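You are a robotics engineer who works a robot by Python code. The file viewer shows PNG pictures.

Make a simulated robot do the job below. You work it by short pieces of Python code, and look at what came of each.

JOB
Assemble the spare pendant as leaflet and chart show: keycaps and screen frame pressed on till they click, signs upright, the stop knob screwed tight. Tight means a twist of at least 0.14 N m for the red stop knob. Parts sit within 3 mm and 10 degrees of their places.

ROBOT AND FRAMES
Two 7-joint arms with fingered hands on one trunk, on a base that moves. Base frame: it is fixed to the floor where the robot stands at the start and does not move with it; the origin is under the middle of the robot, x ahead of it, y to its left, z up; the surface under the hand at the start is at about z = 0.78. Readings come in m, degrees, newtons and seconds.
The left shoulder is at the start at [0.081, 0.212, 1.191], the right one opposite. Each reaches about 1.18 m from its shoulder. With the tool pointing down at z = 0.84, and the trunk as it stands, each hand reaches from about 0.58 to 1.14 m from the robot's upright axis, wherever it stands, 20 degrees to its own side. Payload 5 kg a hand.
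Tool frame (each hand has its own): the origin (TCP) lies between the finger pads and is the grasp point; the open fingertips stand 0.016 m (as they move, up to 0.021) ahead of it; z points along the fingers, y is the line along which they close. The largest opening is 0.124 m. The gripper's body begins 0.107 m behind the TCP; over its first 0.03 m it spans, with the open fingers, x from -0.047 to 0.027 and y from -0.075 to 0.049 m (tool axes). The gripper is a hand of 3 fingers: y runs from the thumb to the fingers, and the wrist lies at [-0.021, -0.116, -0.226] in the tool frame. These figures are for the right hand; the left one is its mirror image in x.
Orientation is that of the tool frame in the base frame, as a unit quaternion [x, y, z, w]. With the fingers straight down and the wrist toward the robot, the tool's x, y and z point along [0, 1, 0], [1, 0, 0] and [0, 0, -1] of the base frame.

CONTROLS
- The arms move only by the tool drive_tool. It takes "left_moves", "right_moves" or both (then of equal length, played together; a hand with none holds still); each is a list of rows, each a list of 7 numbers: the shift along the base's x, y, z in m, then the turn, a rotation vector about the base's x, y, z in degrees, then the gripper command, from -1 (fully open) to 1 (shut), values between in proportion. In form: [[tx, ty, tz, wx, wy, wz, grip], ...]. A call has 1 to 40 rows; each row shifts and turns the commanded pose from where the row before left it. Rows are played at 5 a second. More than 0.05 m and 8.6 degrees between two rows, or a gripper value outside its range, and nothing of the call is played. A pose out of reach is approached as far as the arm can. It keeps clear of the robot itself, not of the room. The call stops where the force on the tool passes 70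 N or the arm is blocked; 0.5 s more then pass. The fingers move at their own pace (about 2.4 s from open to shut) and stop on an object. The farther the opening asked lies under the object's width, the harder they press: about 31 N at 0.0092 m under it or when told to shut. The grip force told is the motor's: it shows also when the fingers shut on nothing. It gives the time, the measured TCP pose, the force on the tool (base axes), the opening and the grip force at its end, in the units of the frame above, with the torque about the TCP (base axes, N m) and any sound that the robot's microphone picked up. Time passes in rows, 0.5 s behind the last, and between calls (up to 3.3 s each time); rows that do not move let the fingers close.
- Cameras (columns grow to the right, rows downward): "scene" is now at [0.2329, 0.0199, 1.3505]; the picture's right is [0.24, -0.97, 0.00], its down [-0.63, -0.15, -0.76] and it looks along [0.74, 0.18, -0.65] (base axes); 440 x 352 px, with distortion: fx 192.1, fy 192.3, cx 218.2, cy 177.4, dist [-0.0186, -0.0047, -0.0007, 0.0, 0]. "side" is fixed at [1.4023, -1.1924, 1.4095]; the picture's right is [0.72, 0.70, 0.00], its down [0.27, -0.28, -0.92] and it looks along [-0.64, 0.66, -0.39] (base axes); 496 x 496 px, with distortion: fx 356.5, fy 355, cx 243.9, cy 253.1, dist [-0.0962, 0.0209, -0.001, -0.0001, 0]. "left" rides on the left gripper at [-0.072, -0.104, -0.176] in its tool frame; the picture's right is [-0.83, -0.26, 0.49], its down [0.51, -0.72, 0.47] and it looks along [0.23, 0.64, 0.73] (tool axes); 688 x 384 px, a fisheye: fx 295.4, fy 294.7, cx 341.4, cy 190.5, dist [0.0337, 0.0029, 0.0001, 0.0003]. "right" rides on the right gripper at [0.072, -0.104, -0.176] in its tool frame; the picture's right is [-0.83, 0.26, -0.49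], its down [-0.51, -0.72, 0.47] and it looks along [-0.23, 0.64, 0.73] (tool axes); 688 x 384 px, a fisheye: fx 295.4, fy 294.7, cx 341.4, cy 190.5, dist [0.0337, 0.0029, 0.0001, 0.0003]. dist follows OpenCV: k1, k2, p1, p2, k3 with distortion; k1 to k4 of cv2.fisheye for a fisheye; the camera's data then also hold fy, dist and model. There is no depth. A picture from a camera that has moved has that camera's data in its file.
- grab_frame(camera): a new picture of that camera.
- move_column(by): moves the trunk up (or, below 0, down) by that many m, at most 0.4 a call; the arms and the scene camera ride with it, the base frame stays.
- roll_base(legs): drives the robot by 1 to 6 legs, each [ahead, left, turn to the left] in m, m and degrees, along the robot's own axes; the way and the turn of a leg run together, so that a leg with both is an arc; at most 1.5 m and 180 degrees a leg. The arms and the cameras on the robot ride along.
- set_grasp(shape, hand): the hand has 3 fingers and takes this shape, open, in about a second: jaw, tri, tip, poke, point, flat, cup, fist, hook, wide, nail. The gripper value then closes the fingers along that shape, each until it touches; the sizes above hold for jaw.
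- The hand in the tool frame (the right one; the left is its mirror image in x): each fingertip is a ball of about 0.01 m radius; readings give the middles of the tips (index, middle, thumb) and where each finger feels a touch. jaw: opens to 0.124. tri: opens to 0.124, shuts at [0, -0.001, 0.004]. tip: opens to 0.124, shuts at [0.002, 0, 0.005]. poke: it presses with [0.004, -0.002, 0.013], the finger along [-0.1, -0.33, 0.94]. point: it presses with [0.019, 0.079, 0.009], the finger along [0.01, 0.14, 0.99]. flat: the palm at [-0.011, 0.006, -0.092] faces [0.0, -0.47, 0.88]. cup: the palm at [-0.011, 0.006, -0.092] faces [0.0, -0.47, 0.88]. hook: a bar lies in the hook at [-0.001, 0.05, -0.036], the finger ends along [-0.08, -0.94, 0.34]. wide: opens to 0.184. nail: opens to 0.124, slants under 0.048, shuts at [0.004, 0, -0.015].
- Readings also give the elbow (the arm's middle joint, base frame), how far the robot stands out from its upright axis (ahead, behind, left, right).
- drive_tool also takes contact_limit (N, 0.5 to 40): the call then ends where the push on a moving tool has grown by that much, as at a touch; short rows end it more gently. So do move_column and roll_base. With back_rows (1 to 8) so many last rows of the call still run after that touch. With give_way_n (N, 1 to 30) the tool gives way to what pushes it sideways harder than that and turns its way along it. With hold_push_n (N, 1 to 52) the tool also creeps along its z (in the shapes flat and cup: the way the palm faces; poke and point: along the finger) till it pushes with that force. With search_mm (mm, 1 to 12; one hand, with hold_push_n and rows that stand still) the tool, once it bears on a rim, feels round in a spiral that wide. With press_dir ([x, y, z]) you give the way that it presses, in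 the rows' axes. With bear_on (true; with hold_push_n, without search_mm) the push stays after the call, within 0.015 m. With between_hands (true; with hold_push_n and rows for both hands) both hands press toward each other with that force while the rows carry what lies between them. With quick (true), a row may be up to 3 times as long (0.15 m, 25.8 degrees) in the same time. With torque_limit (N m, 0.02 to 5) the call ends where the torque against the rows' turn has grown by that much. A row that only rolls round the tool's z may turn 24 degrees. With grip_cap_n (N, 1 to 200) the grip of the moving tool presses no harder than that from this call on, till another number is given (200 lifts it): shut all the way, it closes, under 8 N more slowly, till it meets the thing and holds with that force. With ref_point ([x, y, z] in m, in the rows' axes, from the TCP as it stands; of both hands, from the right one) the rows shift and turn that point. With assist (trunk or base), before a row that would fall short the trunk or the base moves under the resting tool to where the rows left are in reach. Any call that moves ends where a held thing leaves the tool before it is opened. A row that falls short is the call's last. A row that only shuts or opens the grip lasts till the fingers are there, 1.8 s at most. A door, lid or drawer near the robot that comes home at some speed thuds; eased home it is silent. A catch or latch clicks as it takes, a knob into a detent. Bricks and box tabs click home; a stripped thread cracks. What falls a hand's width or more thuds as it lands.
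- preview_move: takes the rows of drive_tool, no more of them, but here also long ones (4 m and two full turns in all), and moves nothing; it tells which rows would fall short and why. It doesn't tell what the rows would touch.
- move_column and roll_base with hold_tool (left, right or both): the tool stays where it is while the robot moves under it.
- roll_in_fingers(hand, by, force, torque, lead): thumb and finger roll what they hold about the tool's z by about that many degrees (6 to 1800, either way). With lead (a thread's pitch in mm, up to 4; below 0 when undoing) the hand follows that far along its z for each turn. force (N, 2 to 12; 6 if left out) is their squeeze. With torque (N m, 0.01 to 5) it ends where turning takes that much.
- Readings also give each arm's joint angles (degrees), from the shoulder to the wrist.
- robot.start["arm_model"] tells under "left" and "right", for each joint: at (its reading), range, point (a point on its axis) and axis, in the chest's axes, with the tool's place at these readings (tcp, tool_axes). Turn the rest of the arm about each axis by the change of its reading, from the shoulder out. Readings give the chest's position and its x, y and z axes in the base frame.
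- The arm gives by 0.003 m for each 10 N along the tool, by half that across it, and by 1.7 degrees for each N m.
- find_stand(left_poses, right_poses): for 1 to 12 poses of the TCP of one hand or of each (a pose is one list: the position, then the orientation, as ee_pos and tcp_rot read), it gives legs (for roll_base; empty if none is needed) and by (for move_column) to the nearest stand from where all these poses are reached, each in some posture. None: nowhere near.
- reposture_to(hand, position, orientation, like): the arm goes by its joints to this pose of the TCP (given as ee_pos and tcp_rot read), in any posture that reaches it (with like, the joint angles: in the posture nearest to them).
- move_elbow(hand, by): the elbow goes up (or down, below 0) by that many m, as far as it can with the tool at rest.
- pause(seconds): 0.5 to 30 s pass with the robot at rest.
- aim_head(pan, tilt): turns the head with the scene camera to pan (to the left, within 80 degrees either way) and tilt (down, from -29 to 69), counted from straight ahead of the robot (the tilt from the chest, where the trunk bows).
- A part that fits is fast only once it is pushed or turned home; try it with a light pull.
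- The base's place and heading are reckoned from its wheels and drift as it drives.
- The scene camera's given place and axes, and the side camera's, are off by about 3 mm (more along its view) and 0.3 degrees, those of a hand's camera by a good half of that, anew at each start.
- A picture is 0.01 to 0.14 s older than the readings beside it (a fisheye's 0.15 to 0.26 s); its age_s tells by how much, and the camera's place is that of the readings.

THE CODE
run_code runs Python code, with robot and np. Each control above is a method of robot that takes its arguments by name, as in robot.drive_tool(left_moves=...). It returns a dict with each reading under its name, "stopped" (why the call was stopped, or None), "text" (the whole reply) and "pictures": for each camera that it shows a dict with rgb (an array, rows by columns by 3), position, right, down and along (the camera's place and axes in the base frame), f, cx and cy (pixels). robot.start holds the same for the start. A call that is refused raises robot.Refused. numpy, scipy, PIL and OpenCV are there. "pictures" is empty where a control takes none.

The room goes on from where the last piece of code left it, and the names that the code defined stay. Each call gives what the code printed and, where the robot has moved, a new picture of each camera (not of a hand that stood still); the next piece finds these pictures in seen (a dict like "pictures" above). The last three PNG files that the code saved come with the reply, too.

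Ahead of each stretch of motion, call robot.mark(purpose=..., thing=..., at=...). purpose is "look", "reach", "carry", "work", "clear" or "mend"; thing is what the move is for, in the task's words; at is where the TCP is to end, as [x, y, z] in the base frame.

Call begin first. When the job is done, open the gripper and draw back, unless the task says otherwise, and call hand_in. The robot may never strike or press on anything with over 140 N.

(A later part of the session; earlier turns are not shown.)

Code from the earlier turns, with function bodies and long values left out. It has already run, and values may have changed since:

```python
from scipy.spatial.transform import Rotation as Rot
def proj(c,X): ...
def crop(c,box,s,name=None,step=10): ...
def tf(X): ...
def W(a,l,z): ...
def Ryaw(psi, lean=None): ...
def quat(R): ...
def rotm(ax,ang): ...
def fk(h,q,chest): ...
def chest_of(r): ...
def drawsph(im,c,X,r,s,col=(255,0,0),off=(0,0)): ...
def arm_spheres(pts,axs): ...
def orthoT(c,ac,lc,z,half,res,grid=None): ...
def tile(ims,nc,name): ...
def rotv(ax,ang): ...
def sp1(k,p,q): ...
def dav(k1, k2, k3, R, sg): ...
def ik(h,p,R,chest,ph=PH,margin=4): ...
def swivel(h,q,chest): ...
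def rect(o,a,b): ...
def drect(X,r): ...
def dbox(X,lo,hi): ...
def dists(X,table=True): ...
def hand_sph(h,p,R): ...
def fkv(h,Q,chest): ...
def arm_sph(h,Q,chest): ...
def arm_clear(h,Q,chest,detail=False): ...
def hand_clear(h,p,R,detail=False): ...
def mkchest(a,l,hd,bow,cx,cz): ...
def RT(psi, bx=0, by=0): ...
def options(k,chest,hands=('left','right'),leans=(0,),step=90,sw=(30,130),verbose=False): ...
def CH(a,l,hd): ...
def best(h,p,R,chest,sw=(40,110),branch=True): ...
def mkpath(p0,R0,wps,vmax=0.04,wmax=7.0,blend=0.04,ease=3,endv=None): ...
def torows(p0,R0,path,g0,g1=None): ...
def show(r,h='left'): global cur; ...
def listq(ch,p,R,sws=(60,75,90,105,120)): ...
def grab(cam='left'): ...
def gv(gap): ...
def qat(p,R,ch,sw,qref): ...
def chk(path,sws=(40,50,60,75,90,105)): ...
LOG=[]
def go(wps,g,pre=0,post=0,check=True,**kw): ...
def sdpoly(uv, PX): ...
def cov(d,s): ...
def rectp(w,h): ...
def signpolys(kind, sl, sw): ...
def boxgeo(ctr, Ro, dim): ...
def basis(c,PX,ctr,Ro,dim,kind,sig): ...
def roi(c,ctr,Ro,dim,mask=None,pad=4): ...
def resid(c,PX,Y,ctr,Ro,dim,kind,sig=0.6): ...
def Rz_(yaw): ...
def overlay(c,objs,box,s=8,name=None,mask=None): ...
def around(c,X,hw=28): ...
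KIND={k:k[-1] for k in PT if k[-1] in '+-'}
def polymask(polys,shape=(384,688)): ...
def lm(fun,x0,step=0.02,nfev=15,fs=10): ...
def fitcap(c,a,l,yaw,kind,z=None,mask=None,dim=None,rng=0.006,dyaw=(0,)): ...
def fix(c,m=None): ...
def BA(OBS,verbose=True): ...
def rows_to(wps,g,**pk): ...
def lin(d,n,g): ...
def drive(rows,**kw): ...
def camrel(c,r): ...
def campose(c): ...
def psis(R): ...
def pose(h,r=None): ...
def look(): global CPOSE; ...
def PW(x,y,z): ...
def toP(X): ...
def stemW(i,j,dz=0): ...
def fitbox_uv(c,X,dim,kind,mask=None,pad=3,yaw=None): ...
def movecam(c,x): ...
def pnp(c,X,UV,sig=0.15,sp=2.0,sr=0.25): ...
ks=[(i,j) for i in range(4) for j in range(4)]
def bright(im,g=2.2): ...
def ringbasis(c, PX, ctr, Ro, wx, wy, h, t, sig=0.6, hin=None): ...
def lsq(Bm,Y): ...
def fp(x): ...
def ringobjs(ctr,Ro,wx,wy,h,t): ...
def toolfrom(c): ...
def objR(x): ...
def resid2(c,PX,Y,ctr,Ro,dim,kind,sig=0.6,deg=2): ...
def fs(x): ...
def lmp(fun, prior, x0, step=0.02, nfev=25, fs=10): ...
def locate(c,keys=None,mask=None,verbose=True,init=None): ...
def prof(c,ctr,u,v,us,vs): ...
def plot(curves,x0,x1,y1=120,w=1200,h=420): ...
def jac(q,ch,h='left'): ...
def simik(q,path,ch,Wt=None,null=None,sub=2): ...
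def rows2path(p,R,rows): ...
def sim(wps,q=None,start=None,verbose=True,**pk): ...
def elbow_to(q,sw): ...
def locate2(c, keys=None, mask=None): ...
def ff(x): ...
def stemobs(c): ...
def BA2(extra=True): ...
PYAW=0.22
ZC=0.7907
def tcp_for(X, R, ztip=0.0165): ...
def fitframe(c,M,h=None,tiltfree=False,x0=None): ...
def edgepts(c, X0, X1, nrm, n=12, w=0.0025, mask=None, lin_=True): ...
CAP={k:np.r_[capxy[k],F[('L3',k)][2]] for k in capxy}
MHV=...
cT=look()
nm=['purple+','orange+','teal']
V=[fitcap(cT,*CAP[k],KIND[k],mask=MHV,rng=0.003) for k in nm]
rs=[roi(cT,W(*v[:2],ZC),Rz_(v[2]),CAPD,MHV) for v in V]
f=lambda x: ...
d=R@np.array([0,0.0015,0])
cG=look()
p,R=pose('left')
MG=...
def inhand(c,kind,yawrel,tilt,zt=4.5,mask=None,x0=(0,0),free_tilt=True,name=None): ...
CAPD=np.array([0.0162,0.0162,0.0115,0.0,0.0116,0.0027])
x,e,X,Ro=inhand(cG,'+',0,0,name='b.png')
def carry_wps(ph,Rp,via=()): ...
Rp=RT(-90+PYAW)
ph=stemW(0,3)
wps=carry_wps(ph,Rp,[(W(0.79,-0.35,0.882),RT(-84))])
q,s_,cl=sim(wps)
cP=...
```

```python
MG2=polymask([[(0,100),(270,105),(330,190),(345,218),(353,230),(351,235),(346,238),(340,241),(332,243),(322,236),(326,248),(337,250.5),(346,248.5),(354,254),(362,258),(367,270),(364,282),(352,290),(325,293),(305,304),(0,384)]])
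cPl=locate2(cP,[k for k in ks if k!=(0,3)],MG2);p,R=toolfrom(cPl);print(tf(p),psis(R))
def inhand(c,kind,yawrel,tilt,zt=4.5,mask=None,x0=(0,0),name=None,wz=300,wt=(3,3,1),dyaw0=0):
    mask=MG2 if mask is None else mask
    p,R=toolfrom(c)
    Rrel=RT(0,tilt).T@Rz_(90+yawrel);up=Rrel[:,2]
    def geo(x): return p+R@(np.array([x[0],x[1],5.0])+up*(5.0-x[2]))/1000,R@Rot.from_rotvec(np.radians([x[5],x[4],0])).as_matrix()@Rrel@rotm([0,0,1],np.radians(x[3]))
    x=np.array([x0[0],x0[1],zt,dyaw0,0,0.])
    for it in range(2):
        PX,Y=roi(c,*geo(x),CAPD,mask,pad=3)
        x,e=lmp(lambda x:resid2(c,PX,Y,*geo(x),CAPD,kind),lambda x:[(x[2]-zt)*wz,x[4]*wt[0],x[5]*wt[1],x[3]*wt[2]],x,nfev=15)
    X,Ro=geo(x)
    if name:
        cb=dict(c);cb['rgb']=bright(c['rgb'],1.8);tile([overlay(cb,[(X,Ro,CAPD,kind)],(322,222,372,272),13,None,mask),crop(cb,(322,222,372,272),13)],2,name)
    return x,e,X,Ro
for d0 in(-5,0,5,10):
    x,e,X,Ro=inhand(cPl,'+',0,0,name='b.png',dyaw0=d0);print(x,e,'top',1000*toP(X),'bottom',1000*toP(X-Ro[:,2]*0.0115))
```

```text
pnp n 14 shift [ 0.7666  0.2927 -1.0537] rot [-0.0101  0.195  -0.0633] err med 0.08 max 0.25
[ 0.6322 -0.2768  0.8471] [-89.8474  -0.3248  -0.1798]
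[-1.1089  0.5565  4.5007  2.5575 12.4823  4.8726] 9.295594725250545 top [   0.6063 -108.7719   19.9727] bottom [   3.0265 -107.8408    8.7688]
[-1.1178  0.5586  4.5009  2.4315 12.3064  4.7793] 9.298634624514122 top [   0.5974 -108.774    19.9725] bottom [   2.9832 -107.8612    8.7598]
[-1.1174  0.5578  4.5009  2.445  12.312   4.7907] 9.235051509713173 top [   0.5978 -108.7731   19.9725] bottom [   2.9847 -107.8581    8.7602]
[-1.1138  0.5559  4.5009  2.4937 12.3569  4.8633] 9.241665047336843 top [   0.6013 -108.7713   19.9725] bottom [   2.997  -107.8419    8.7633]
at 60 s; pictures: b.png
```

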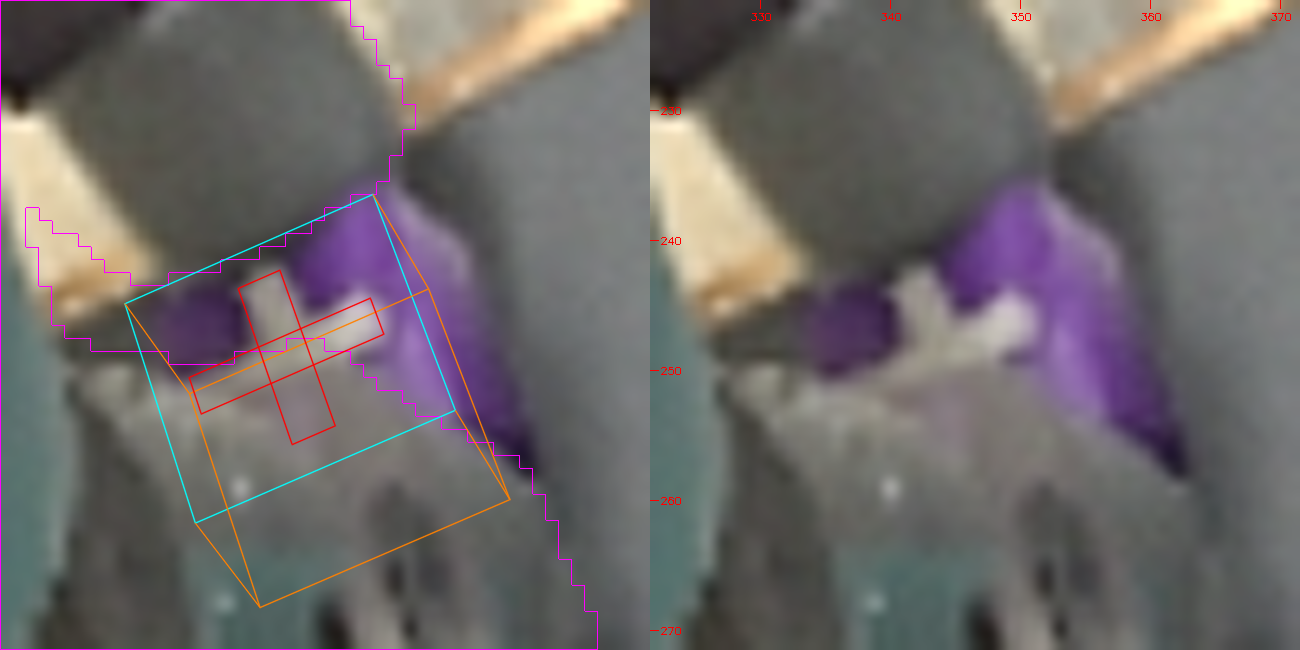

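```python
def resid3(c,PX,Y,ctr,Ro,dim,kind,sig=0.6):
    Bm=basis(c,PX,ctr,Ro,dim,kind,sig);x=(PX-PX.mean(0))/10;side=Bm[:,6:10].sum(1)
    T,B=boxgeo(ctr,Ro,dim);dt=sdpoly(proj(c,T),PX)
    ex=[Bm[:,4]*x[:,0],Bm[:,4]*x[:,1],Bm[:,5]*x[:,0],Bm[:,5]*x[:,1],side*x[:,0],side*x[:,1],Bm[:,4]*np.exp(-np.abs(dt)/2),side*np.exp(-np.abs(dt)/2)]
    return lsq(np.c_[Bm,np.stack(ex,1)],Y)
def inhand(c,kind,yawrel,tilt,zt=4.5,mask=None,x0=(0,0),name=None,wz=300,wt=(8,8,1),dyaw0=0):
    mask=MG2 if mask is None else mask
    p,R=toolfrom(c)
    Rrel=RT(0,tilt).T@Rz_(90+yawrel);up=Rrel[:,2]
    def geo(x): return p+R@(np.array([x[0],x[1],5.0])+up*(5.0-x[2]))/1000,R@Rot.from_rotvec(np.radians([x[5],x[4],0])).as_matrix()@Rrel@rotm([0,0,1],np.radians(x[3]))
    x=np.array([x0[0],x0[1],zt,dyaw0,0,0.])
    for it in range(2):
        PX,Y=roi(c,*geo(x),CAPD,mask,pad=3);w=(100,100,1) if it==0 else wt
        x,e=lmp(lambda x:resid3(c,PX,Y,*geo(x),CAPD,kind),lambda x:[(x[2]-zt)*wz,x[4]*w[0],x[5]*w[1],x[3]*w[2]],x,nfev=15)
    X,Ro=geo(x)
    if name:
        cb=dict(c);cb['rgb']=bright(c['rgb'],1.8);u=np.round(proj(c,X)).astype(int);bx=(u[0]-22,u[1]-26,u[0]+28,u[1]+24);tile([overlay(cb,[(X,Ro,CAPD,kind)],bx,13,None,mask),crop(cb,bx,13)],2,name)
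    return x,e,X,Ro
x,e,X,Ro=inhand(cG,'+',0,0,mask=MG);print(x,e)
for wt in((100,100,1),(2,2,1),(8,8,1)):
    x,e,X,Ro=inhand(cPl,'+',0,0,name='b.png',wt=wt);print(x,e,'top',1000*toP(X),'bottom',1000*toP(X-Ro[:,2]*0.0115))
```

```text
[-0.394   0.4073  4.4943 -4.1069  0.312  -0.5659] 7.007995811129976
[-1.6089  0.2363  4.496   0.9002 -0.045  -0.0271] 7.252601283894439 top [   0.1066 -108.451    19.9792] bottom [   0.0324 -108.4925    8.4795]
[-1.5524  0.0889  4.498   1.2863 -2.1567 -2.3088] 7.093767087271969 top [   0.1634 -108.3037   19.9765] bottom [  -0.335  -108.8024    8.4981]
[-1.5625  0.14    4.4973  1.1212 -1.6319 -1.7287] 7.116490432352075 top [   0.1532 -108.3548   19.9773] bottom [  -0.2398 -108.7373    8.4904]
at 60 s; pictures: b.png
```

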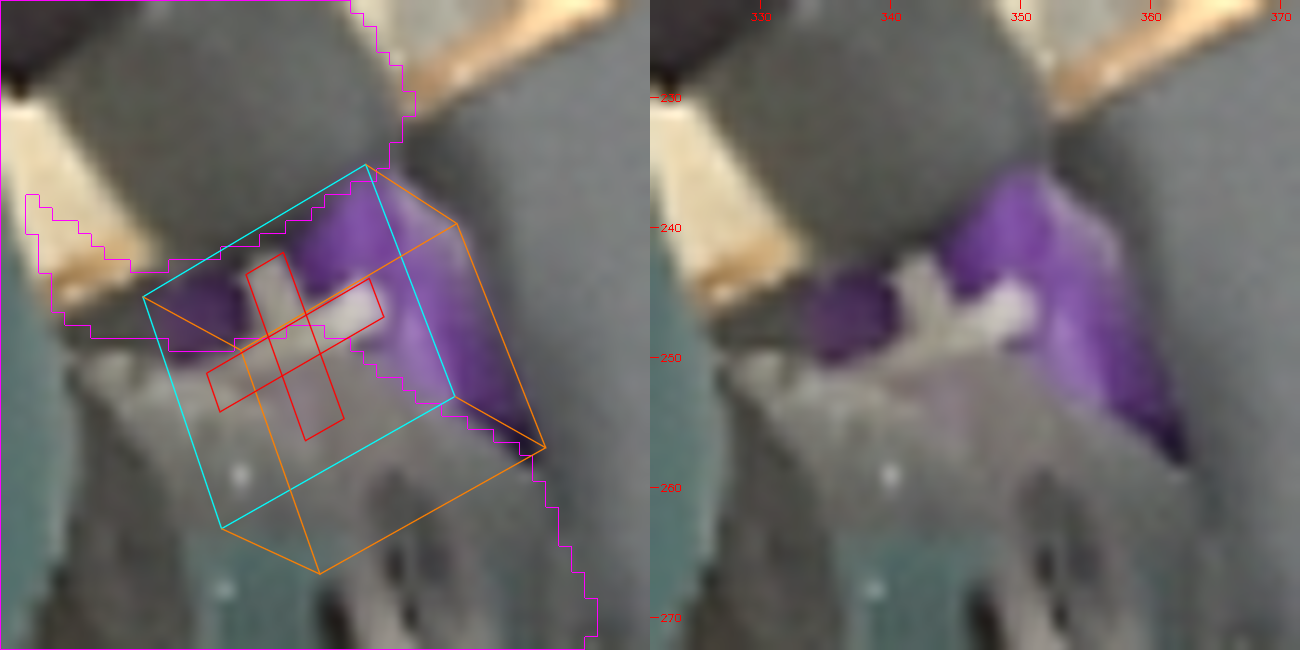

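```python
robot.mark(purpose='work',thing='purple plus keycap',at=(stemW(0,3)+[0,0,0.011]).tolist())
rows=lin(W(0.0001,0.0005,-0.006),2,1)+lin([0,0,-0.010],10,1)
r=drive(rows,contact_limit=5)
c=locate2(look(),[k for k in ks if k!=(0,3)],MG2);p,R=toolfrom(c);print(tf(p),psis(R))
x,e,X,Ro=inhand(c,'+',0,0,name='b.png');print(x,e,'top',1000*toP(X),'bottom',1000*toP(X-Ro[:,2]*0.0115))
```

```text
t 62.0 stop: stopped in row 7 (left hand): the force on the tool changed by as much as was asked; the commanded pose now lies on the row's line, as far along as the tool got | tcp [ 0.6322 -0.2788  0.8387] psi -89.8 tilt y -0.2 x -0.2 F [-0.0842 -0.5319  2.1   ] T [0.01, 0.01, 0.02] gap 0.0118 grip 12.4
   q [ 51.7  82.8 -75.8 120.2  95.  -31.9 -48.5] sw 107 armclr 0.096 handclr 0.060 tips [[-0.0032, 0.0164, 0.0048], [0.0131, -0.003, -0.0709], [-0.0004, -0.0158, 0.003]]
   >> left_touch : [[-0.0017, 0.0092, 0.0043], None, [-0.0017, -0.0078, 0.0042]]
   >> left joints allow a turn about the tool's z of : [170.0, -10.0]
   >> stopped in row 7 (left hand) : the force on the tool changed by as much as was asked; the commanded pose now lies on the row's line, as far along as the tool got
pnp n 13 shift [ 1.0863 -0.3004 -0.167 ] rot [-0.0244  0.1867 -0.0582] err med 0.10 max 0.25
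[ 0.6317 -0.2783  0.8391] [-89.8229  -0.3221  -0.1445]
[-0.7163  1.3891  4.5003 -0.0839  0.4955  0.2232] 3.7908845771588906 top [   0.5284 -111.0691   11.9994] bottom [   0.5632 -111.0533    0.4995]
at 62 s; pictures: scene, left, side, b.png
```

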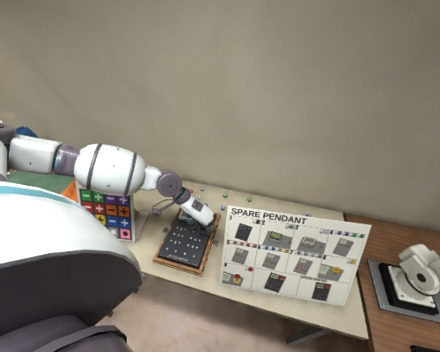

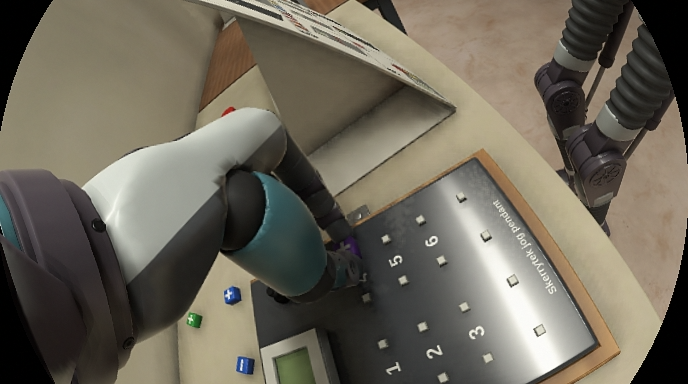

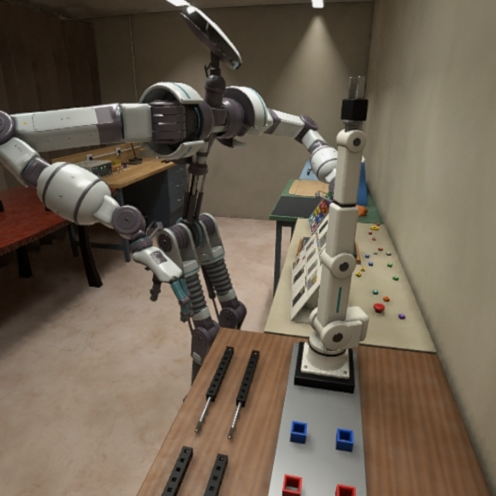

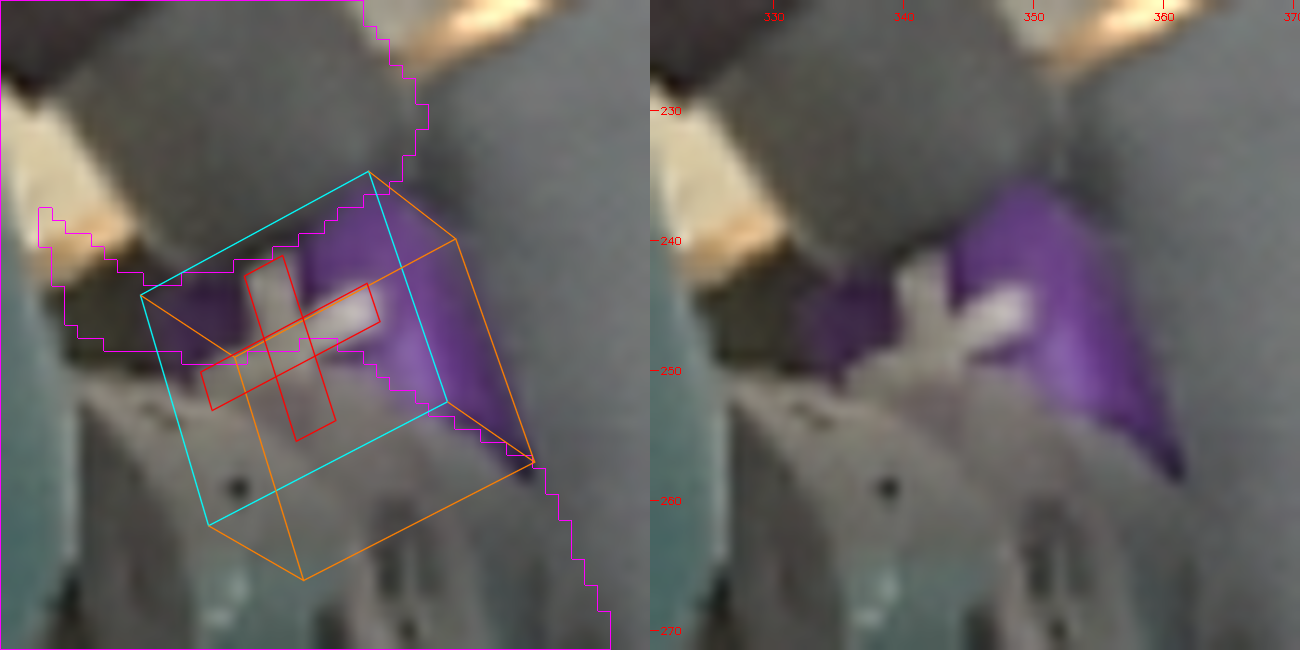

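```python
robot.mark(purpose='mend',thing='purple plus keycap',at=(stemW(0,3)+[0,0,0.018]).tolist())
rows=lin([0,0,0.002],1,1)+lin(W(0.0,0.0019,0),1,1)+lin([0,0,0],3,1)
r=drive(rows)
c=locate2(look(),[k for k in ks if k!=(0,3)],MG2);p,R=toolfrom(c);print(tf(p),psis(R))
x,e,X,Ro=inhand(c,'+',0,0,name='b.png');print(x,e,'top',1000*toP(X),'bottom',1000*toP(X-Ro[:,2]*0.0115))
```

```text
t 63.0 stop: None | tcp [ 0.631  -0.2754  0.8401] psi -89.8 tilt y -0.2 x -0.2 F [-0.4807  0.1701  0.1   ] T [-0.02, -0.02, 0.02] gap 0.0118 grip 12.0
   q [ 51.7  83.1 -75.6 120.3  95.6 -31.9 -49. ] sw 107 armclr 0.097 handclr 0.062 tips [[-0.0032, 0.0164, 0.0048], [0.0131, -0.003, -0.0709], [-0.0004, -0.0158, 0.003]]
   >> left_mean force : [-0.2, 0.04, -0.13]
   >> left_touch : [[-0.0024, 0.0095, 0.0047], None, [-0.0014, -0.0077, 0.0043]]
   >> right_mean force : [-0.08, -0.31, 0.1]
   >> left joints allow a turn about the tool's z of : [170.0, -10.0]
pnp n 14 shift [ 0.6475 -0.2523 -0.3331] rot [-0.0562  0.1146 -0.012 ] err med 0.11 max 0.28
[ 0.632  -0.2758  0.8409] [-89.867   -0.2219  -0.2013]
[-0.7644  1.2668  4.4999 -1.255   0.1144 -0.5739] 4.246073223600904 top [   0.8    -108.5252   13.7642] bottom [   0.7782 -108.6807    2.2653]
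at 63 s; pictures: scene, side, b.png
```

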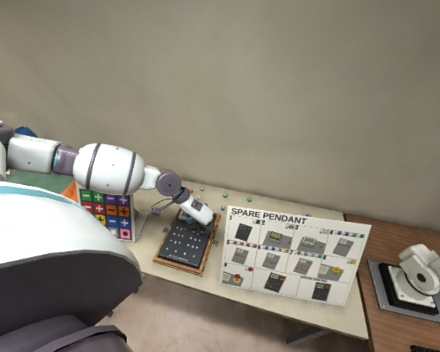

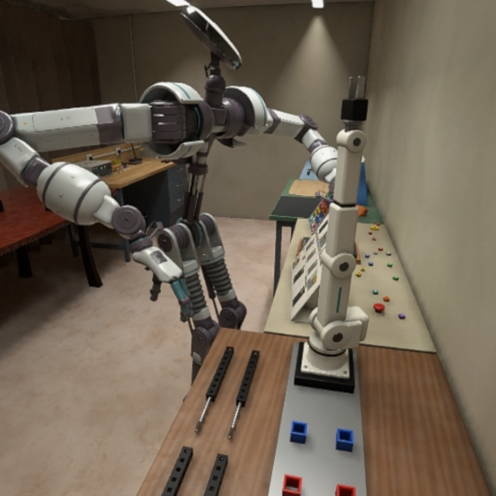

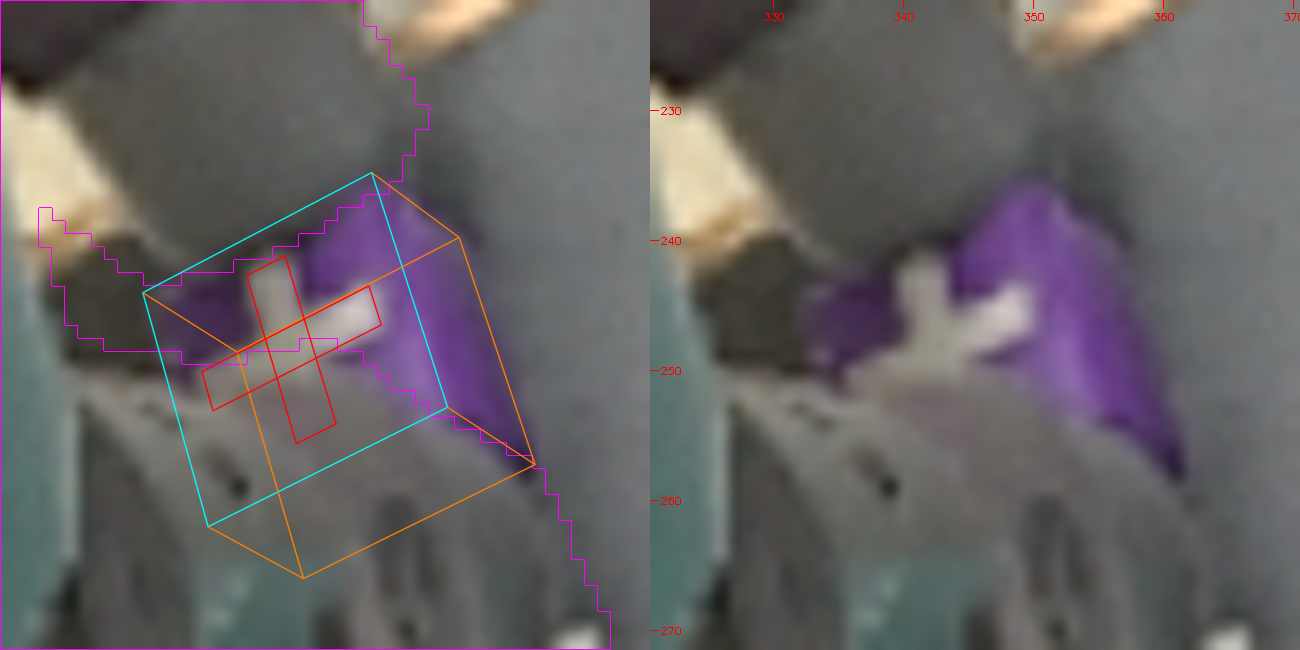

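```python
robot.mark(purpose='work',thing='purple plus keycap',at=(stemW(0,3)+[0,0,0.011]).tolist())
rows=lin(W(-0.0007,0.0005,0),1,1)+lin([0,0,-0.009],9,1)
r=drive(rows,contact_limit=6)
c=locate2(look(),[k for k in ks if k!=(0,3)],MG2);p,R=toolfrom(c);print(tf(p),psis(R))
x,e,X,Ro=inhand(c,'+',0,0,name='b.png');print(x,e,'top',1000*toP(X),'bottom',1000*toP(X-Ro[:,2]*0.0115))
```

```text
t 65.7 stop: stopped in row 10 (left hand): the force on the tool changed by as much as was asked; the commanded pose now lies on the row's line, as far along as the tool got | tcp [ 0.6306 -0.2749  0.8354] psi -89.8 tilt y -0.2 x -0.2 F [ 0.6872 -0.4096  2.4   ] T [-0.01, -0.02, -0.01] gap 0.0118 grip 12.1
   q [ 51.2  82.9 -75.7 120.   95.4 -31.5 -49.2] sw 108 armclr 0.094 handclr 0.064 tips [[-0.0032, 0.0164, 0.0048], [0.0131, -0.003, -0.0709], [-0.0004, -0.0158, 0.003]]
   >> left_touch : [[-0.0018, 0.0093, 0.004], None, [-0.0017, -0.007, 0.0033]]
   >> left joints allow a turn about the tool's z of : [170.0, -10.0]
   >> stopped in row 10 (left hand) : the force on the tool changed by as much as was asked; the commanded pose now lies on the row's line, as far along as the tool got
pnp n 14 shift [ 0.0793  0.4243 -0.9877] rot [-0.0166  0.0996 -0.052 ] err med 0.10 max 0.25
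[ 0.6308 -0.2756  0.8356] [-89.88    -0.2519  -0.2158]
[-0.3583  1.6274  4.5004 -1.761  -0.1935 -0.5189] 3.9961454994533225 top [   0.0383 -108.679     8.4957] bottom [  -0.0513 -108.8263   -3.003 ]
at 66 s; pictures: scene, left, side, b.png
```

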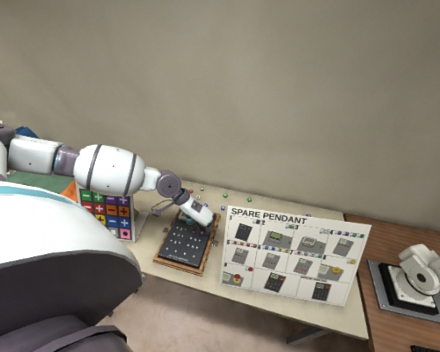

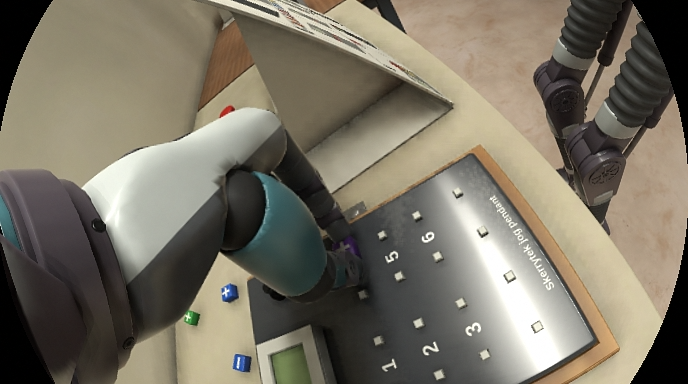

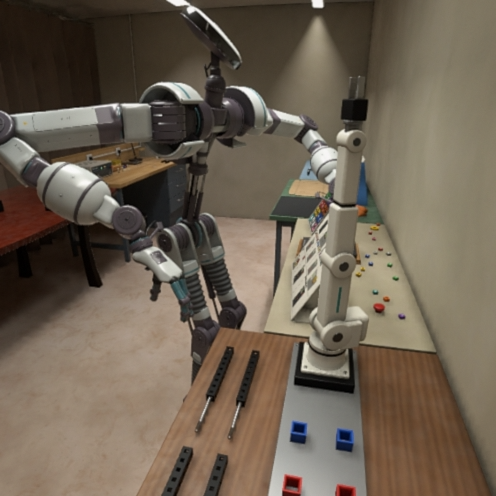

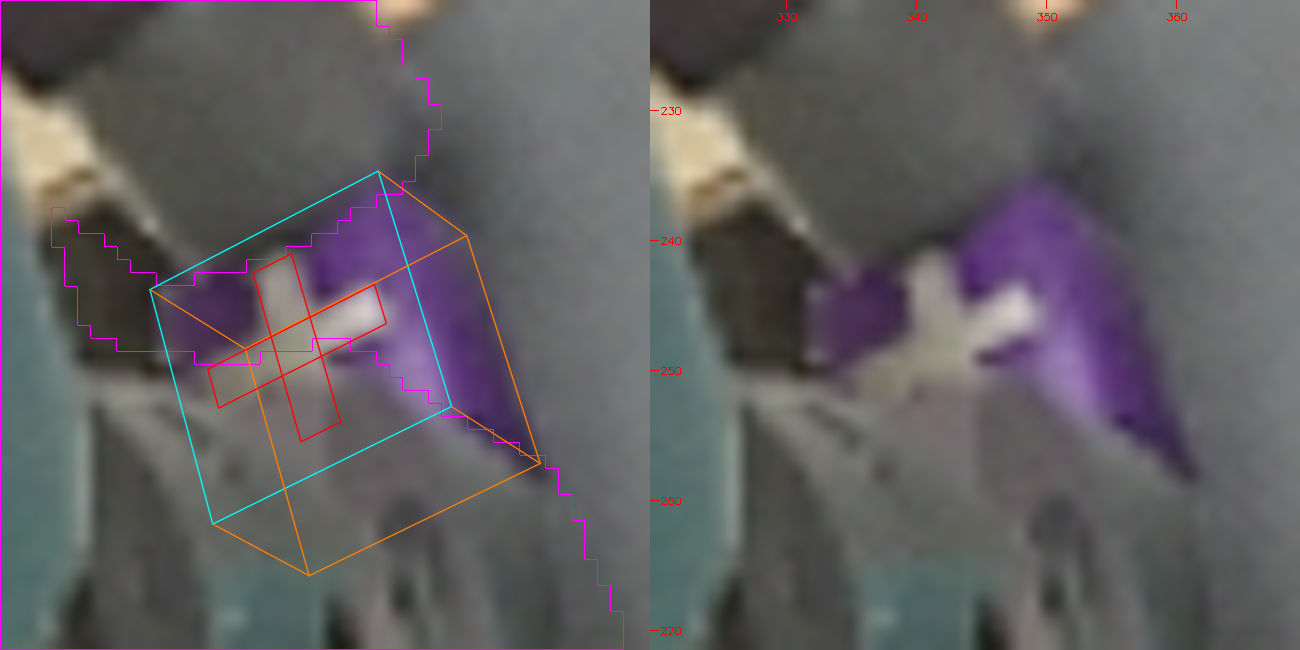

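```python
r=drive(lin([0,0,-0.006],6,1),contact_limit=12)
c=locate2(look(),[k for k in ks if k!=(0,3)],MG2);p,R=toolfrom(c);print(tf(p),psis(R))
x,e,X,Ro=inhand(c,'+',0,0,name='b.png');print(x,e,'top',1000*toP(X),'bottom',1000*toP(X-Ro[:,2]*0.0115))
```

```text
t 67.7 stop: stopped in row 6 (left hand): the force on the tool changed by as much as was asked; the commanded pose now lies on the row's line, as far along as the tool got | tcp [ 0.6305 -0.2749  0.8351] psi -89.8 tilt y -0.2 x -0.3 F [0.8738 0.294  2.7   ] T [0.0, 0.03, 0.0] gap 0.0121 grip 12.1
   q [ 51.   82.9 -75.5 119.9  95.4 -31.4 -49.3] sw 108 armclr 0.094 handclr 0.064 tips [[-0.0025, 0.0149, 0.0048], [0.0131, -0.003, -0.0709], [-0.0004, -0.0158, 0.003]]
   >> left_touch : [[-0.0021, 0.009, 0.0052], None, [-0.0011, -0.0078, 0.0034]]
   >> left joints allow a turn about the tool's z of : [170.0, -10.0]
   >> stopped in row 6 (left hand) : the force on the tool changed by as much as was asked; the commanded pose now lies on the row's line, as far along as the tool got
pnp n 14 shift [ 0.3144  0.0145 -0.9259] rot [ 0.0504  0.165  -0.0083] err med 0.11 max 0.29
[ 0.631  -0.2759  0.8351] [-89.8493  -0.3061  -0.1862]
[-0.3531  1.571   4.5008 -2.0015 -0.5603 -0.5912] 5.213987463672333 top [   0.1632 -108.8991    8.0301] bottom [  -0.0109 -109.0549   -3.4675]
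at 68 s; pictures: scene, side, b.png
```

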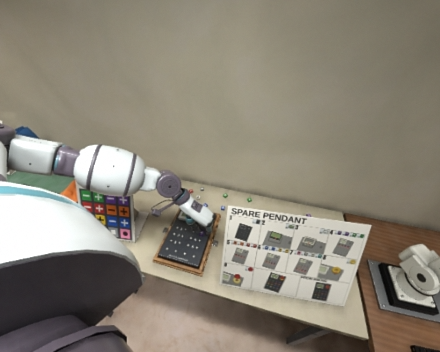

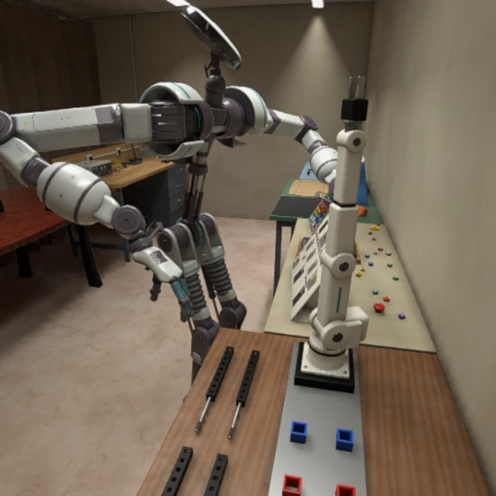

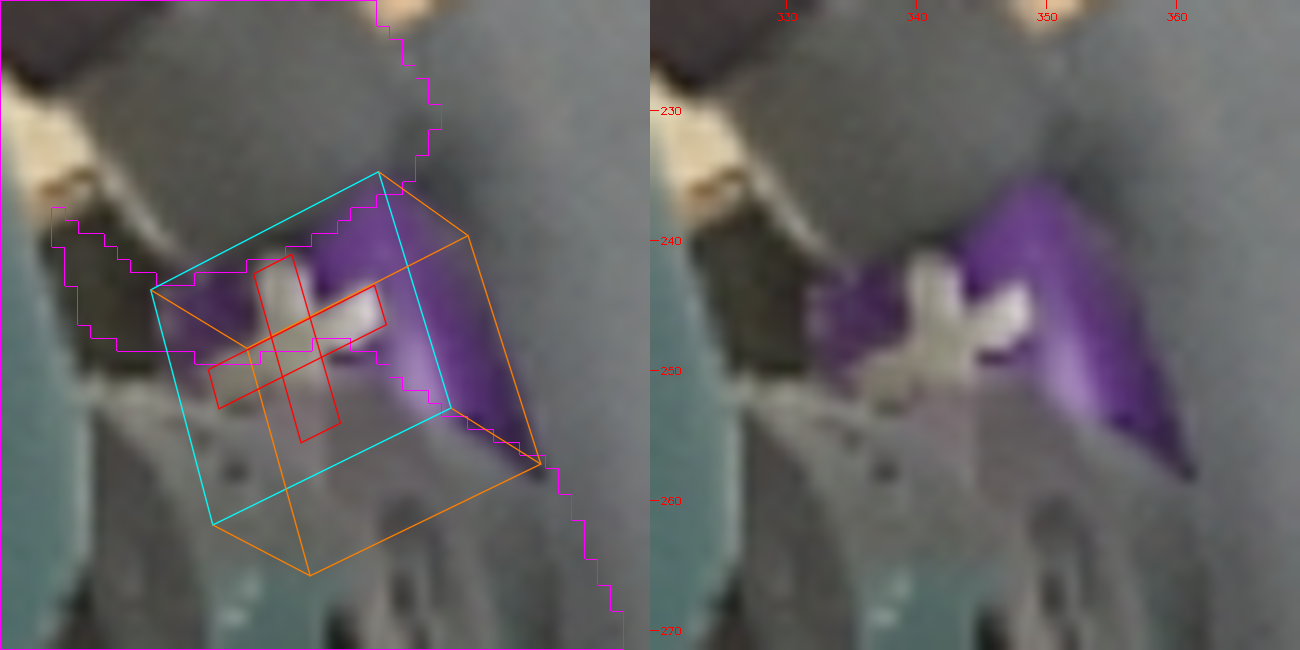

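```python
r=drive(lin([0,0,0],6,1),hold_push_n=18,bear_on=True)
print(r['text'][:700])
c=locate2(look(),[k for k in ks if k!=(0,3)],MG2);p,R=toolfrom(c);print(tf(p),psis(R))
x,e,X,Ro=inhand(c,'+',0,0,name='b.png');print(x,e,'top',1000*toP(X),'bottom',1000*toP(X-Ro[:,2]*0.0115))
```

```text
t 69.0 stop: None | tcp [ 0.6303 -0.2752  0.8339] psi -89.7 tilt y -0.2 x -0.6 F [ 0.8738  0.294  17.4   ] T [-0.15, -0.01, 0.02] gap 0.0125 grip 11.5
   q [ 50.7  82.7 -75.5 119.6  96.1 -31.1 -50. ] sw 108 armclr 0.092 handclr 0.064 tips [[-0.0025, 0.0149, 0.0048], [0.0131, -0.003, -0.0709], [0.0001, -0.0168, 0.0036]]
   >> left_mean force : [0.5, 0.13, 14.98]
   >> left_still pressing with : 18
   >> left_touch : [[-0.0039, 0.0119, 0.0084], None, [-0.0006, -0.0094, 0.0029]]
   >> right_mean force : [0.19, -0.02, 0.27]
   >> left joints allow a turn about the tool's z of : [170.0, -10.0]
time_s: 69.0
left_ee_pos: [0.6823, 0.0864, 0.8339]
left_tcp_rot: [0.963, 0.268, 0.0, 0.005]
left_contact_force: [0.6, 0.7, 17.4]
left_mean force: [0.5, 0.13, 14.98]
left_still pressing with: 18
left_wrist_torque: [-0.15, -0.01, 0.02]
left_finger_gap: 0.0125
left_finger_force: 11.5
left_shape: tip
left_fingertips: [[-0.0025, 0.0149, 0.0048], [0.0131, -0.003, -0.0709], [0.0001, -0.0168, 0.0036]]
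left_touch: [[-0.0039, 0.0119, 0.0084], -, [-0.0006, -0.0094, 0.0029]]
left_joint angles: [50.7, 82.7, -75.5, 119.6, 96.1, -31.1, -50.0]
left_elbow: [0.3028, 0.374, 1.2848]
right_ee_pos: [0.657, -0.7216, 0.8801]
right_tcp_rot: [0.672, 0.741, 0.001, 0.001]
right_contact_force: [1.1, 0.0, 0.9]
right_mean
pnp n 13 shift [ 0.2414 -1.2281  0.2919] rot [-0.0554  0.0343 -0.034 ] err med 0.09 max 0.57
[ 0.6307 -0.2764  0.8342] [-89.7508  -0.2281  -0.474 ]
[ 0.1054  1.4164  4.4998 -2.0731  0.5832 -1.2515] 4.013320816619947 top [   0.3775 -109.2483    7.0843] bottom [   0.449  -109.5945   -4.4102]
at 69 s; pictures: scene, side, b.png
```

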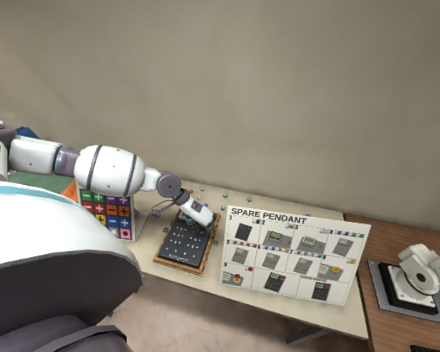

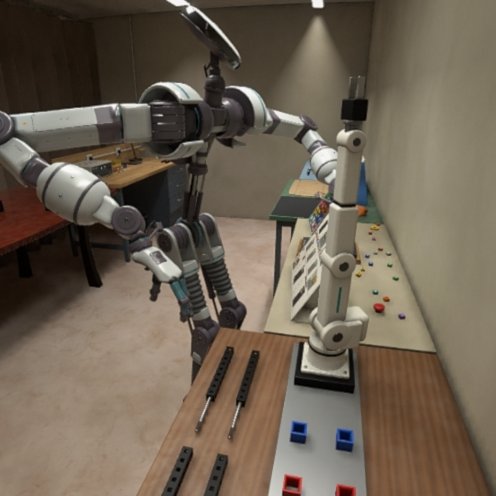

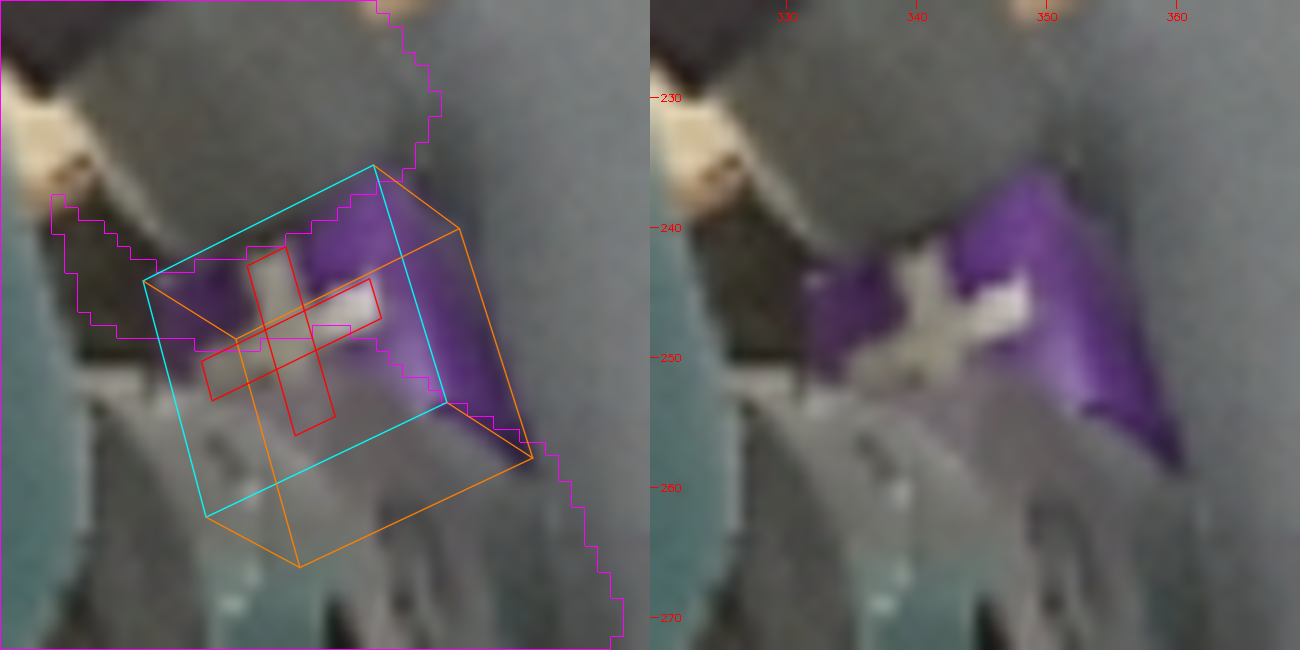

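```python
r=drive(lin([0,0,0.003],3,1)+lin([0,0,0],3,1))
c=locate2(look(),[k for k in ks if k!=(0,3)],MG2);p,R=toolfrom(c);print(tf(p),psis(R))
x,e,X,Ro=inhand(c,'+',0,0,name='b.png');print(x,e,'top',1000*toP(X),'bottom',1000*toP(X-Ro[:,2]*0.0115))
```

```text
t 70.3 stop: None | tcp [ 0.6302 -0.2749  0.8341] psi -89.7 tilt y -0.1 x -0.3 F [-0.4757 -1.5792 10.5   ] T [-0.06, 0.0, 0.01] gap 0.0125 grip 11.7
   q [ 50.7  82.8 -75.4 119.8  95.5 -31.2 -49.5] sw 108 armclr 0.092 handclr 0.064 tips [[-0.0025, 0.0149, 0.0048], [0.0131, -0.003, -0.0709], [0.0001, -0.0168, 0.0036]]
   >> left_mean force : [0.86, -0.47, 9.87]
   >> left_touch : [[-0.0026, 0.0098, 0.0066], None, [-0.0003, -0.0084, 0.0031]]
   >> right_mean force : [0.21, -0.17, 0.15]
   >> left joints allow a turn about the tool's z of : [170.0, -10.0]
pnp n 14 shift [ 1.6433 -0.54    0.8181] rot [-0.0315  0.1386 -0.0986] err med 0.09 max 0.25
[ 0.6306 -0.2762  0.8344] [-89.8465  -0.2413  -0.3365]
[ 0.3302  1.376   4.4989 -2.7589  0.3819 -1.539 ] 3.9729059730989125 top [   0.4576 -109.0508    7.3362] bottom [   0.4854 -109.4272   -4.1576]
at 70 s; pictures: scene, side, b.png
```

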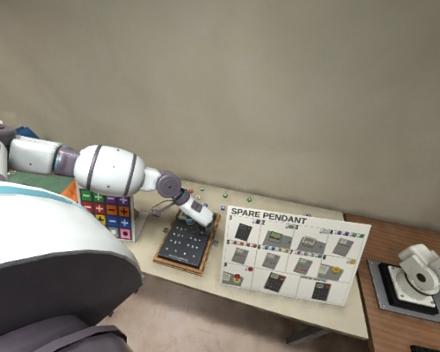

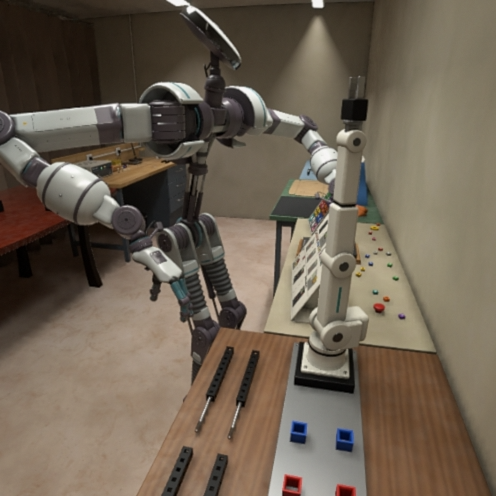

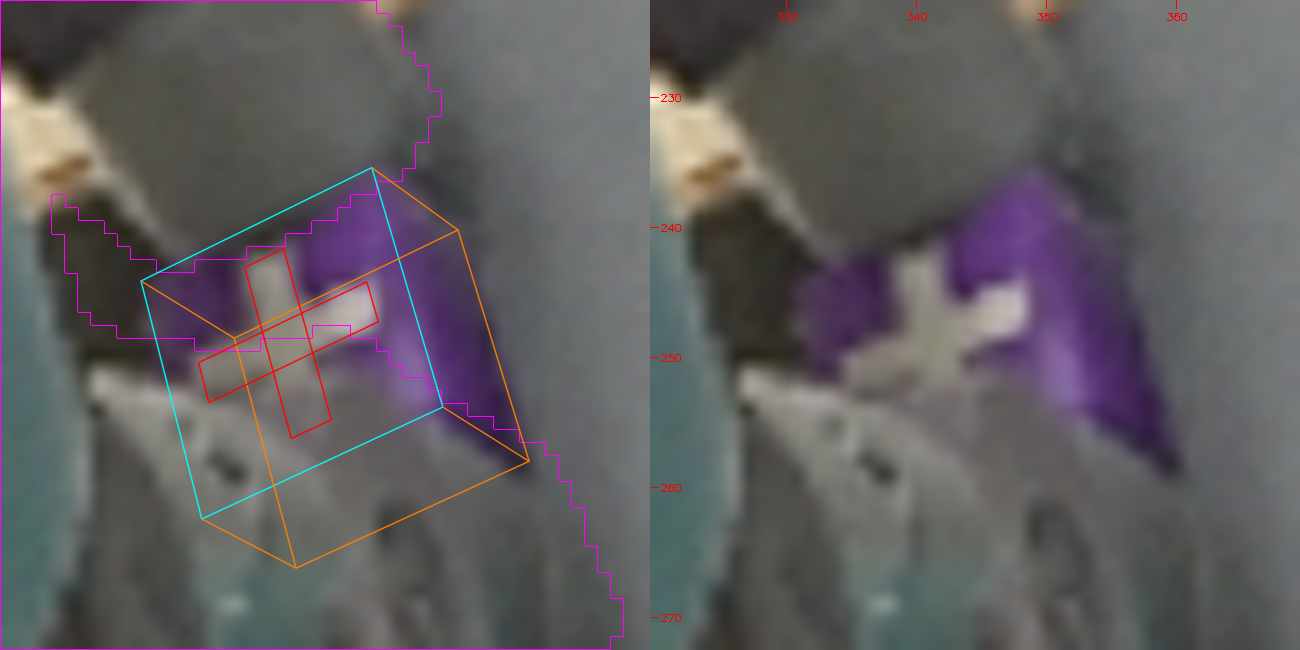

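```python
r=drive(lin([0,0,0.0055],3,1)+lin([0,0,0],3,1))
c=locate2(look(),[k for k in ks if k!=(0,3)],MG2);p,R=toolfrom(c);print(tf(p),psis(R))
x,e,X,Ro=inhand(c,'+',0,0,name='b.png');print(x,e,'top',1000*toP(X),'bottom',1000*toP(X-Ro[:,2]*0.0115))
```

```text
t 71.6 stop: None | tcp [ 0.6306 -0.2751  0.8374] psi -89.7 tilt y -0.2 x -0.2 F [-0.0314 -1.0291 -0.7   ] T [-0.04, -0.02, 0.0] gap 0.012 grip 12.4
   q [ 50.7  83.  -75.2 120.   95.5 -31.5 -49.4] sw 108 armclr 0.093 handclr 0.063 tips [[-0.0025, 0.0149, 0.0048], [0.0131, -0.003, -0.0709], [0.0001, -0.0168, 0.0036]]
   >> left_mean force : [0.31, -1.66, 0.09]
   >> left_touch : [[-0.0011, 0.0078, 0.0055], None, [-0.0001, -0.0084, 0.0042]]
   >> right_mean force : [-0.09, -0.11, 0.31]
   >> left joints allow a turn about the tool's z of : [170.0, -10.0]
pnp n 14 shift [ 0.7829 -1.5216 -0.4331] rot [-0.0284 -0.0757 -0.0733] err med 0.09 max 0.68
[ 0.631  -0.276   0.8358] [-89.8479  -0.1142  -0.1732]
[-0.1054  0.8491  4.5    -2.4238 -0.5075 -1.4092] 4.064783819628038 top [   0.4783 -108.2521    8.7426] bottom [   0.3531 -108.5695   -2.7524]
at 72 s; pictures: scene, side, b.png
```

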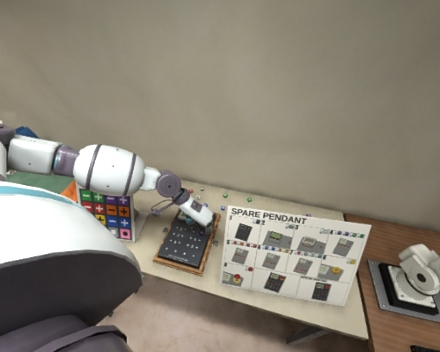

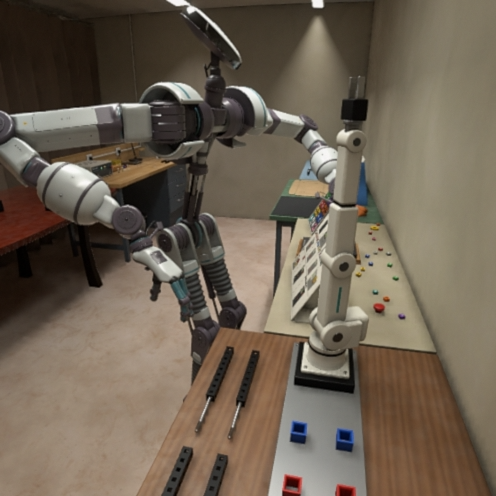

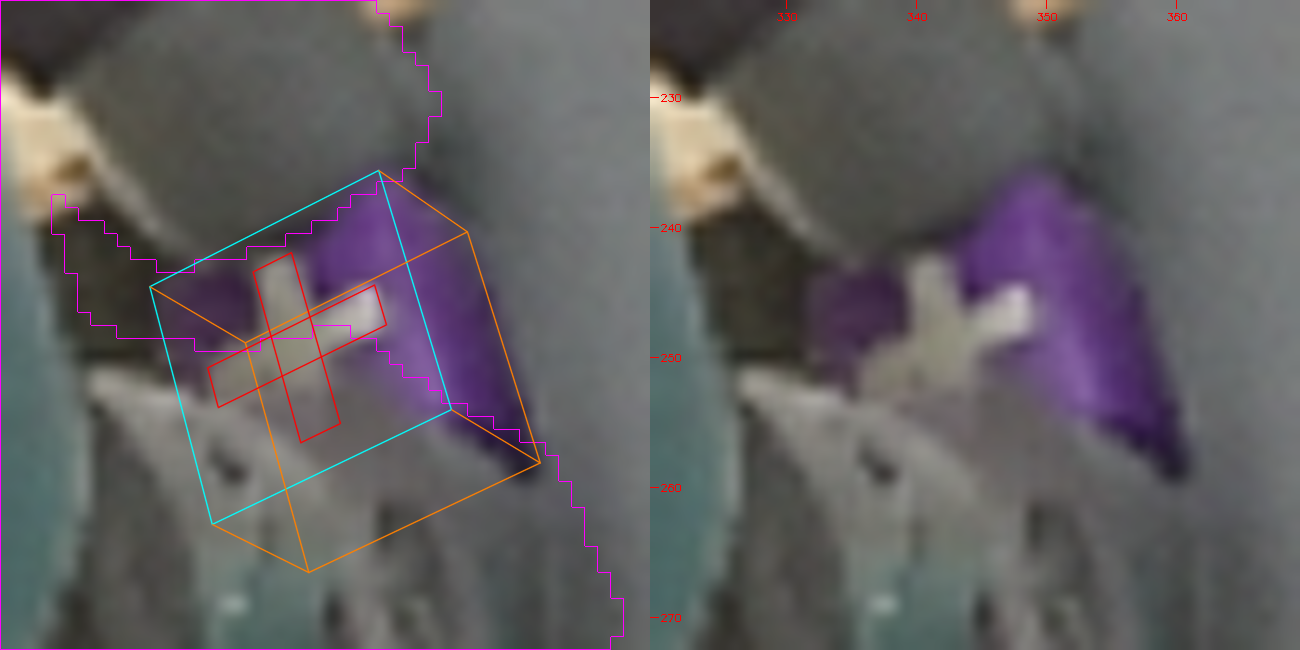

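```python
r=drive(lin([0,0,0.0013],1,1)+lin([0,0,0],3,1))
c=locate2(look(),[k for k in ks if k!=(0,3)],MG2);p,R=toolfrom(c);print(tf(p),psis(R))
x,e,X,Ro=inhand(c,'+',0,0,name='b.png');print(x,e,'top',1000*toP(X),'bottom',1000*toP(X-Ro[:,2]*0.0115))
```

```text
t 72.5 stop: None | tcp [ 0.6322 -0.2745  0.8372] psi -89.9 tilt y -0.1 x -0.1 F [ 0.0876 -0.6343 -0.8   ] T [-0.04, 0.01, 0.01] gap 0.012 grip 12.1
   q [ 50.8  83.  -75.2 120.1  95.5 -31.6 -49.3] sw 108 armclr 0.094 handclr 0.064 tips [[-0.0025, 0.0149, 0.0048], [0.0131, -0.003, -0.0709], [0.0001, -0.0168, 0.0036]]
   >> left_mean force : [0.05, -0.83, -0.41]
   >> left_touch : [[-0.0024, 0.0085, 0.0055], None, [0.0001, -0.0091, 0.0046]]
   >> right_mean force : [-0.23, 0.03, 0.2]
   >> left joints allow a turn about the tool's z of : [170.0, -10.0]
pnp n 14 shift [ 1.0692 -0.9592  0.9805] rot [-0.0806  0.0513 -0.1768] err med 0.12 max 0.27
[ 0.6308 -0.276   0.8372] [-89.8941  -0.3275  -0.2553]
[-0.0341  0.7858  4.4999 -2.5103  0.0317 -1.5975] 4.520202672257032 top [   0.3579 -108.2384   10.1433] bottom [   0.2978 -108.6101   -1.3506]
at 73 s; pictures: scene, side, b.png
```

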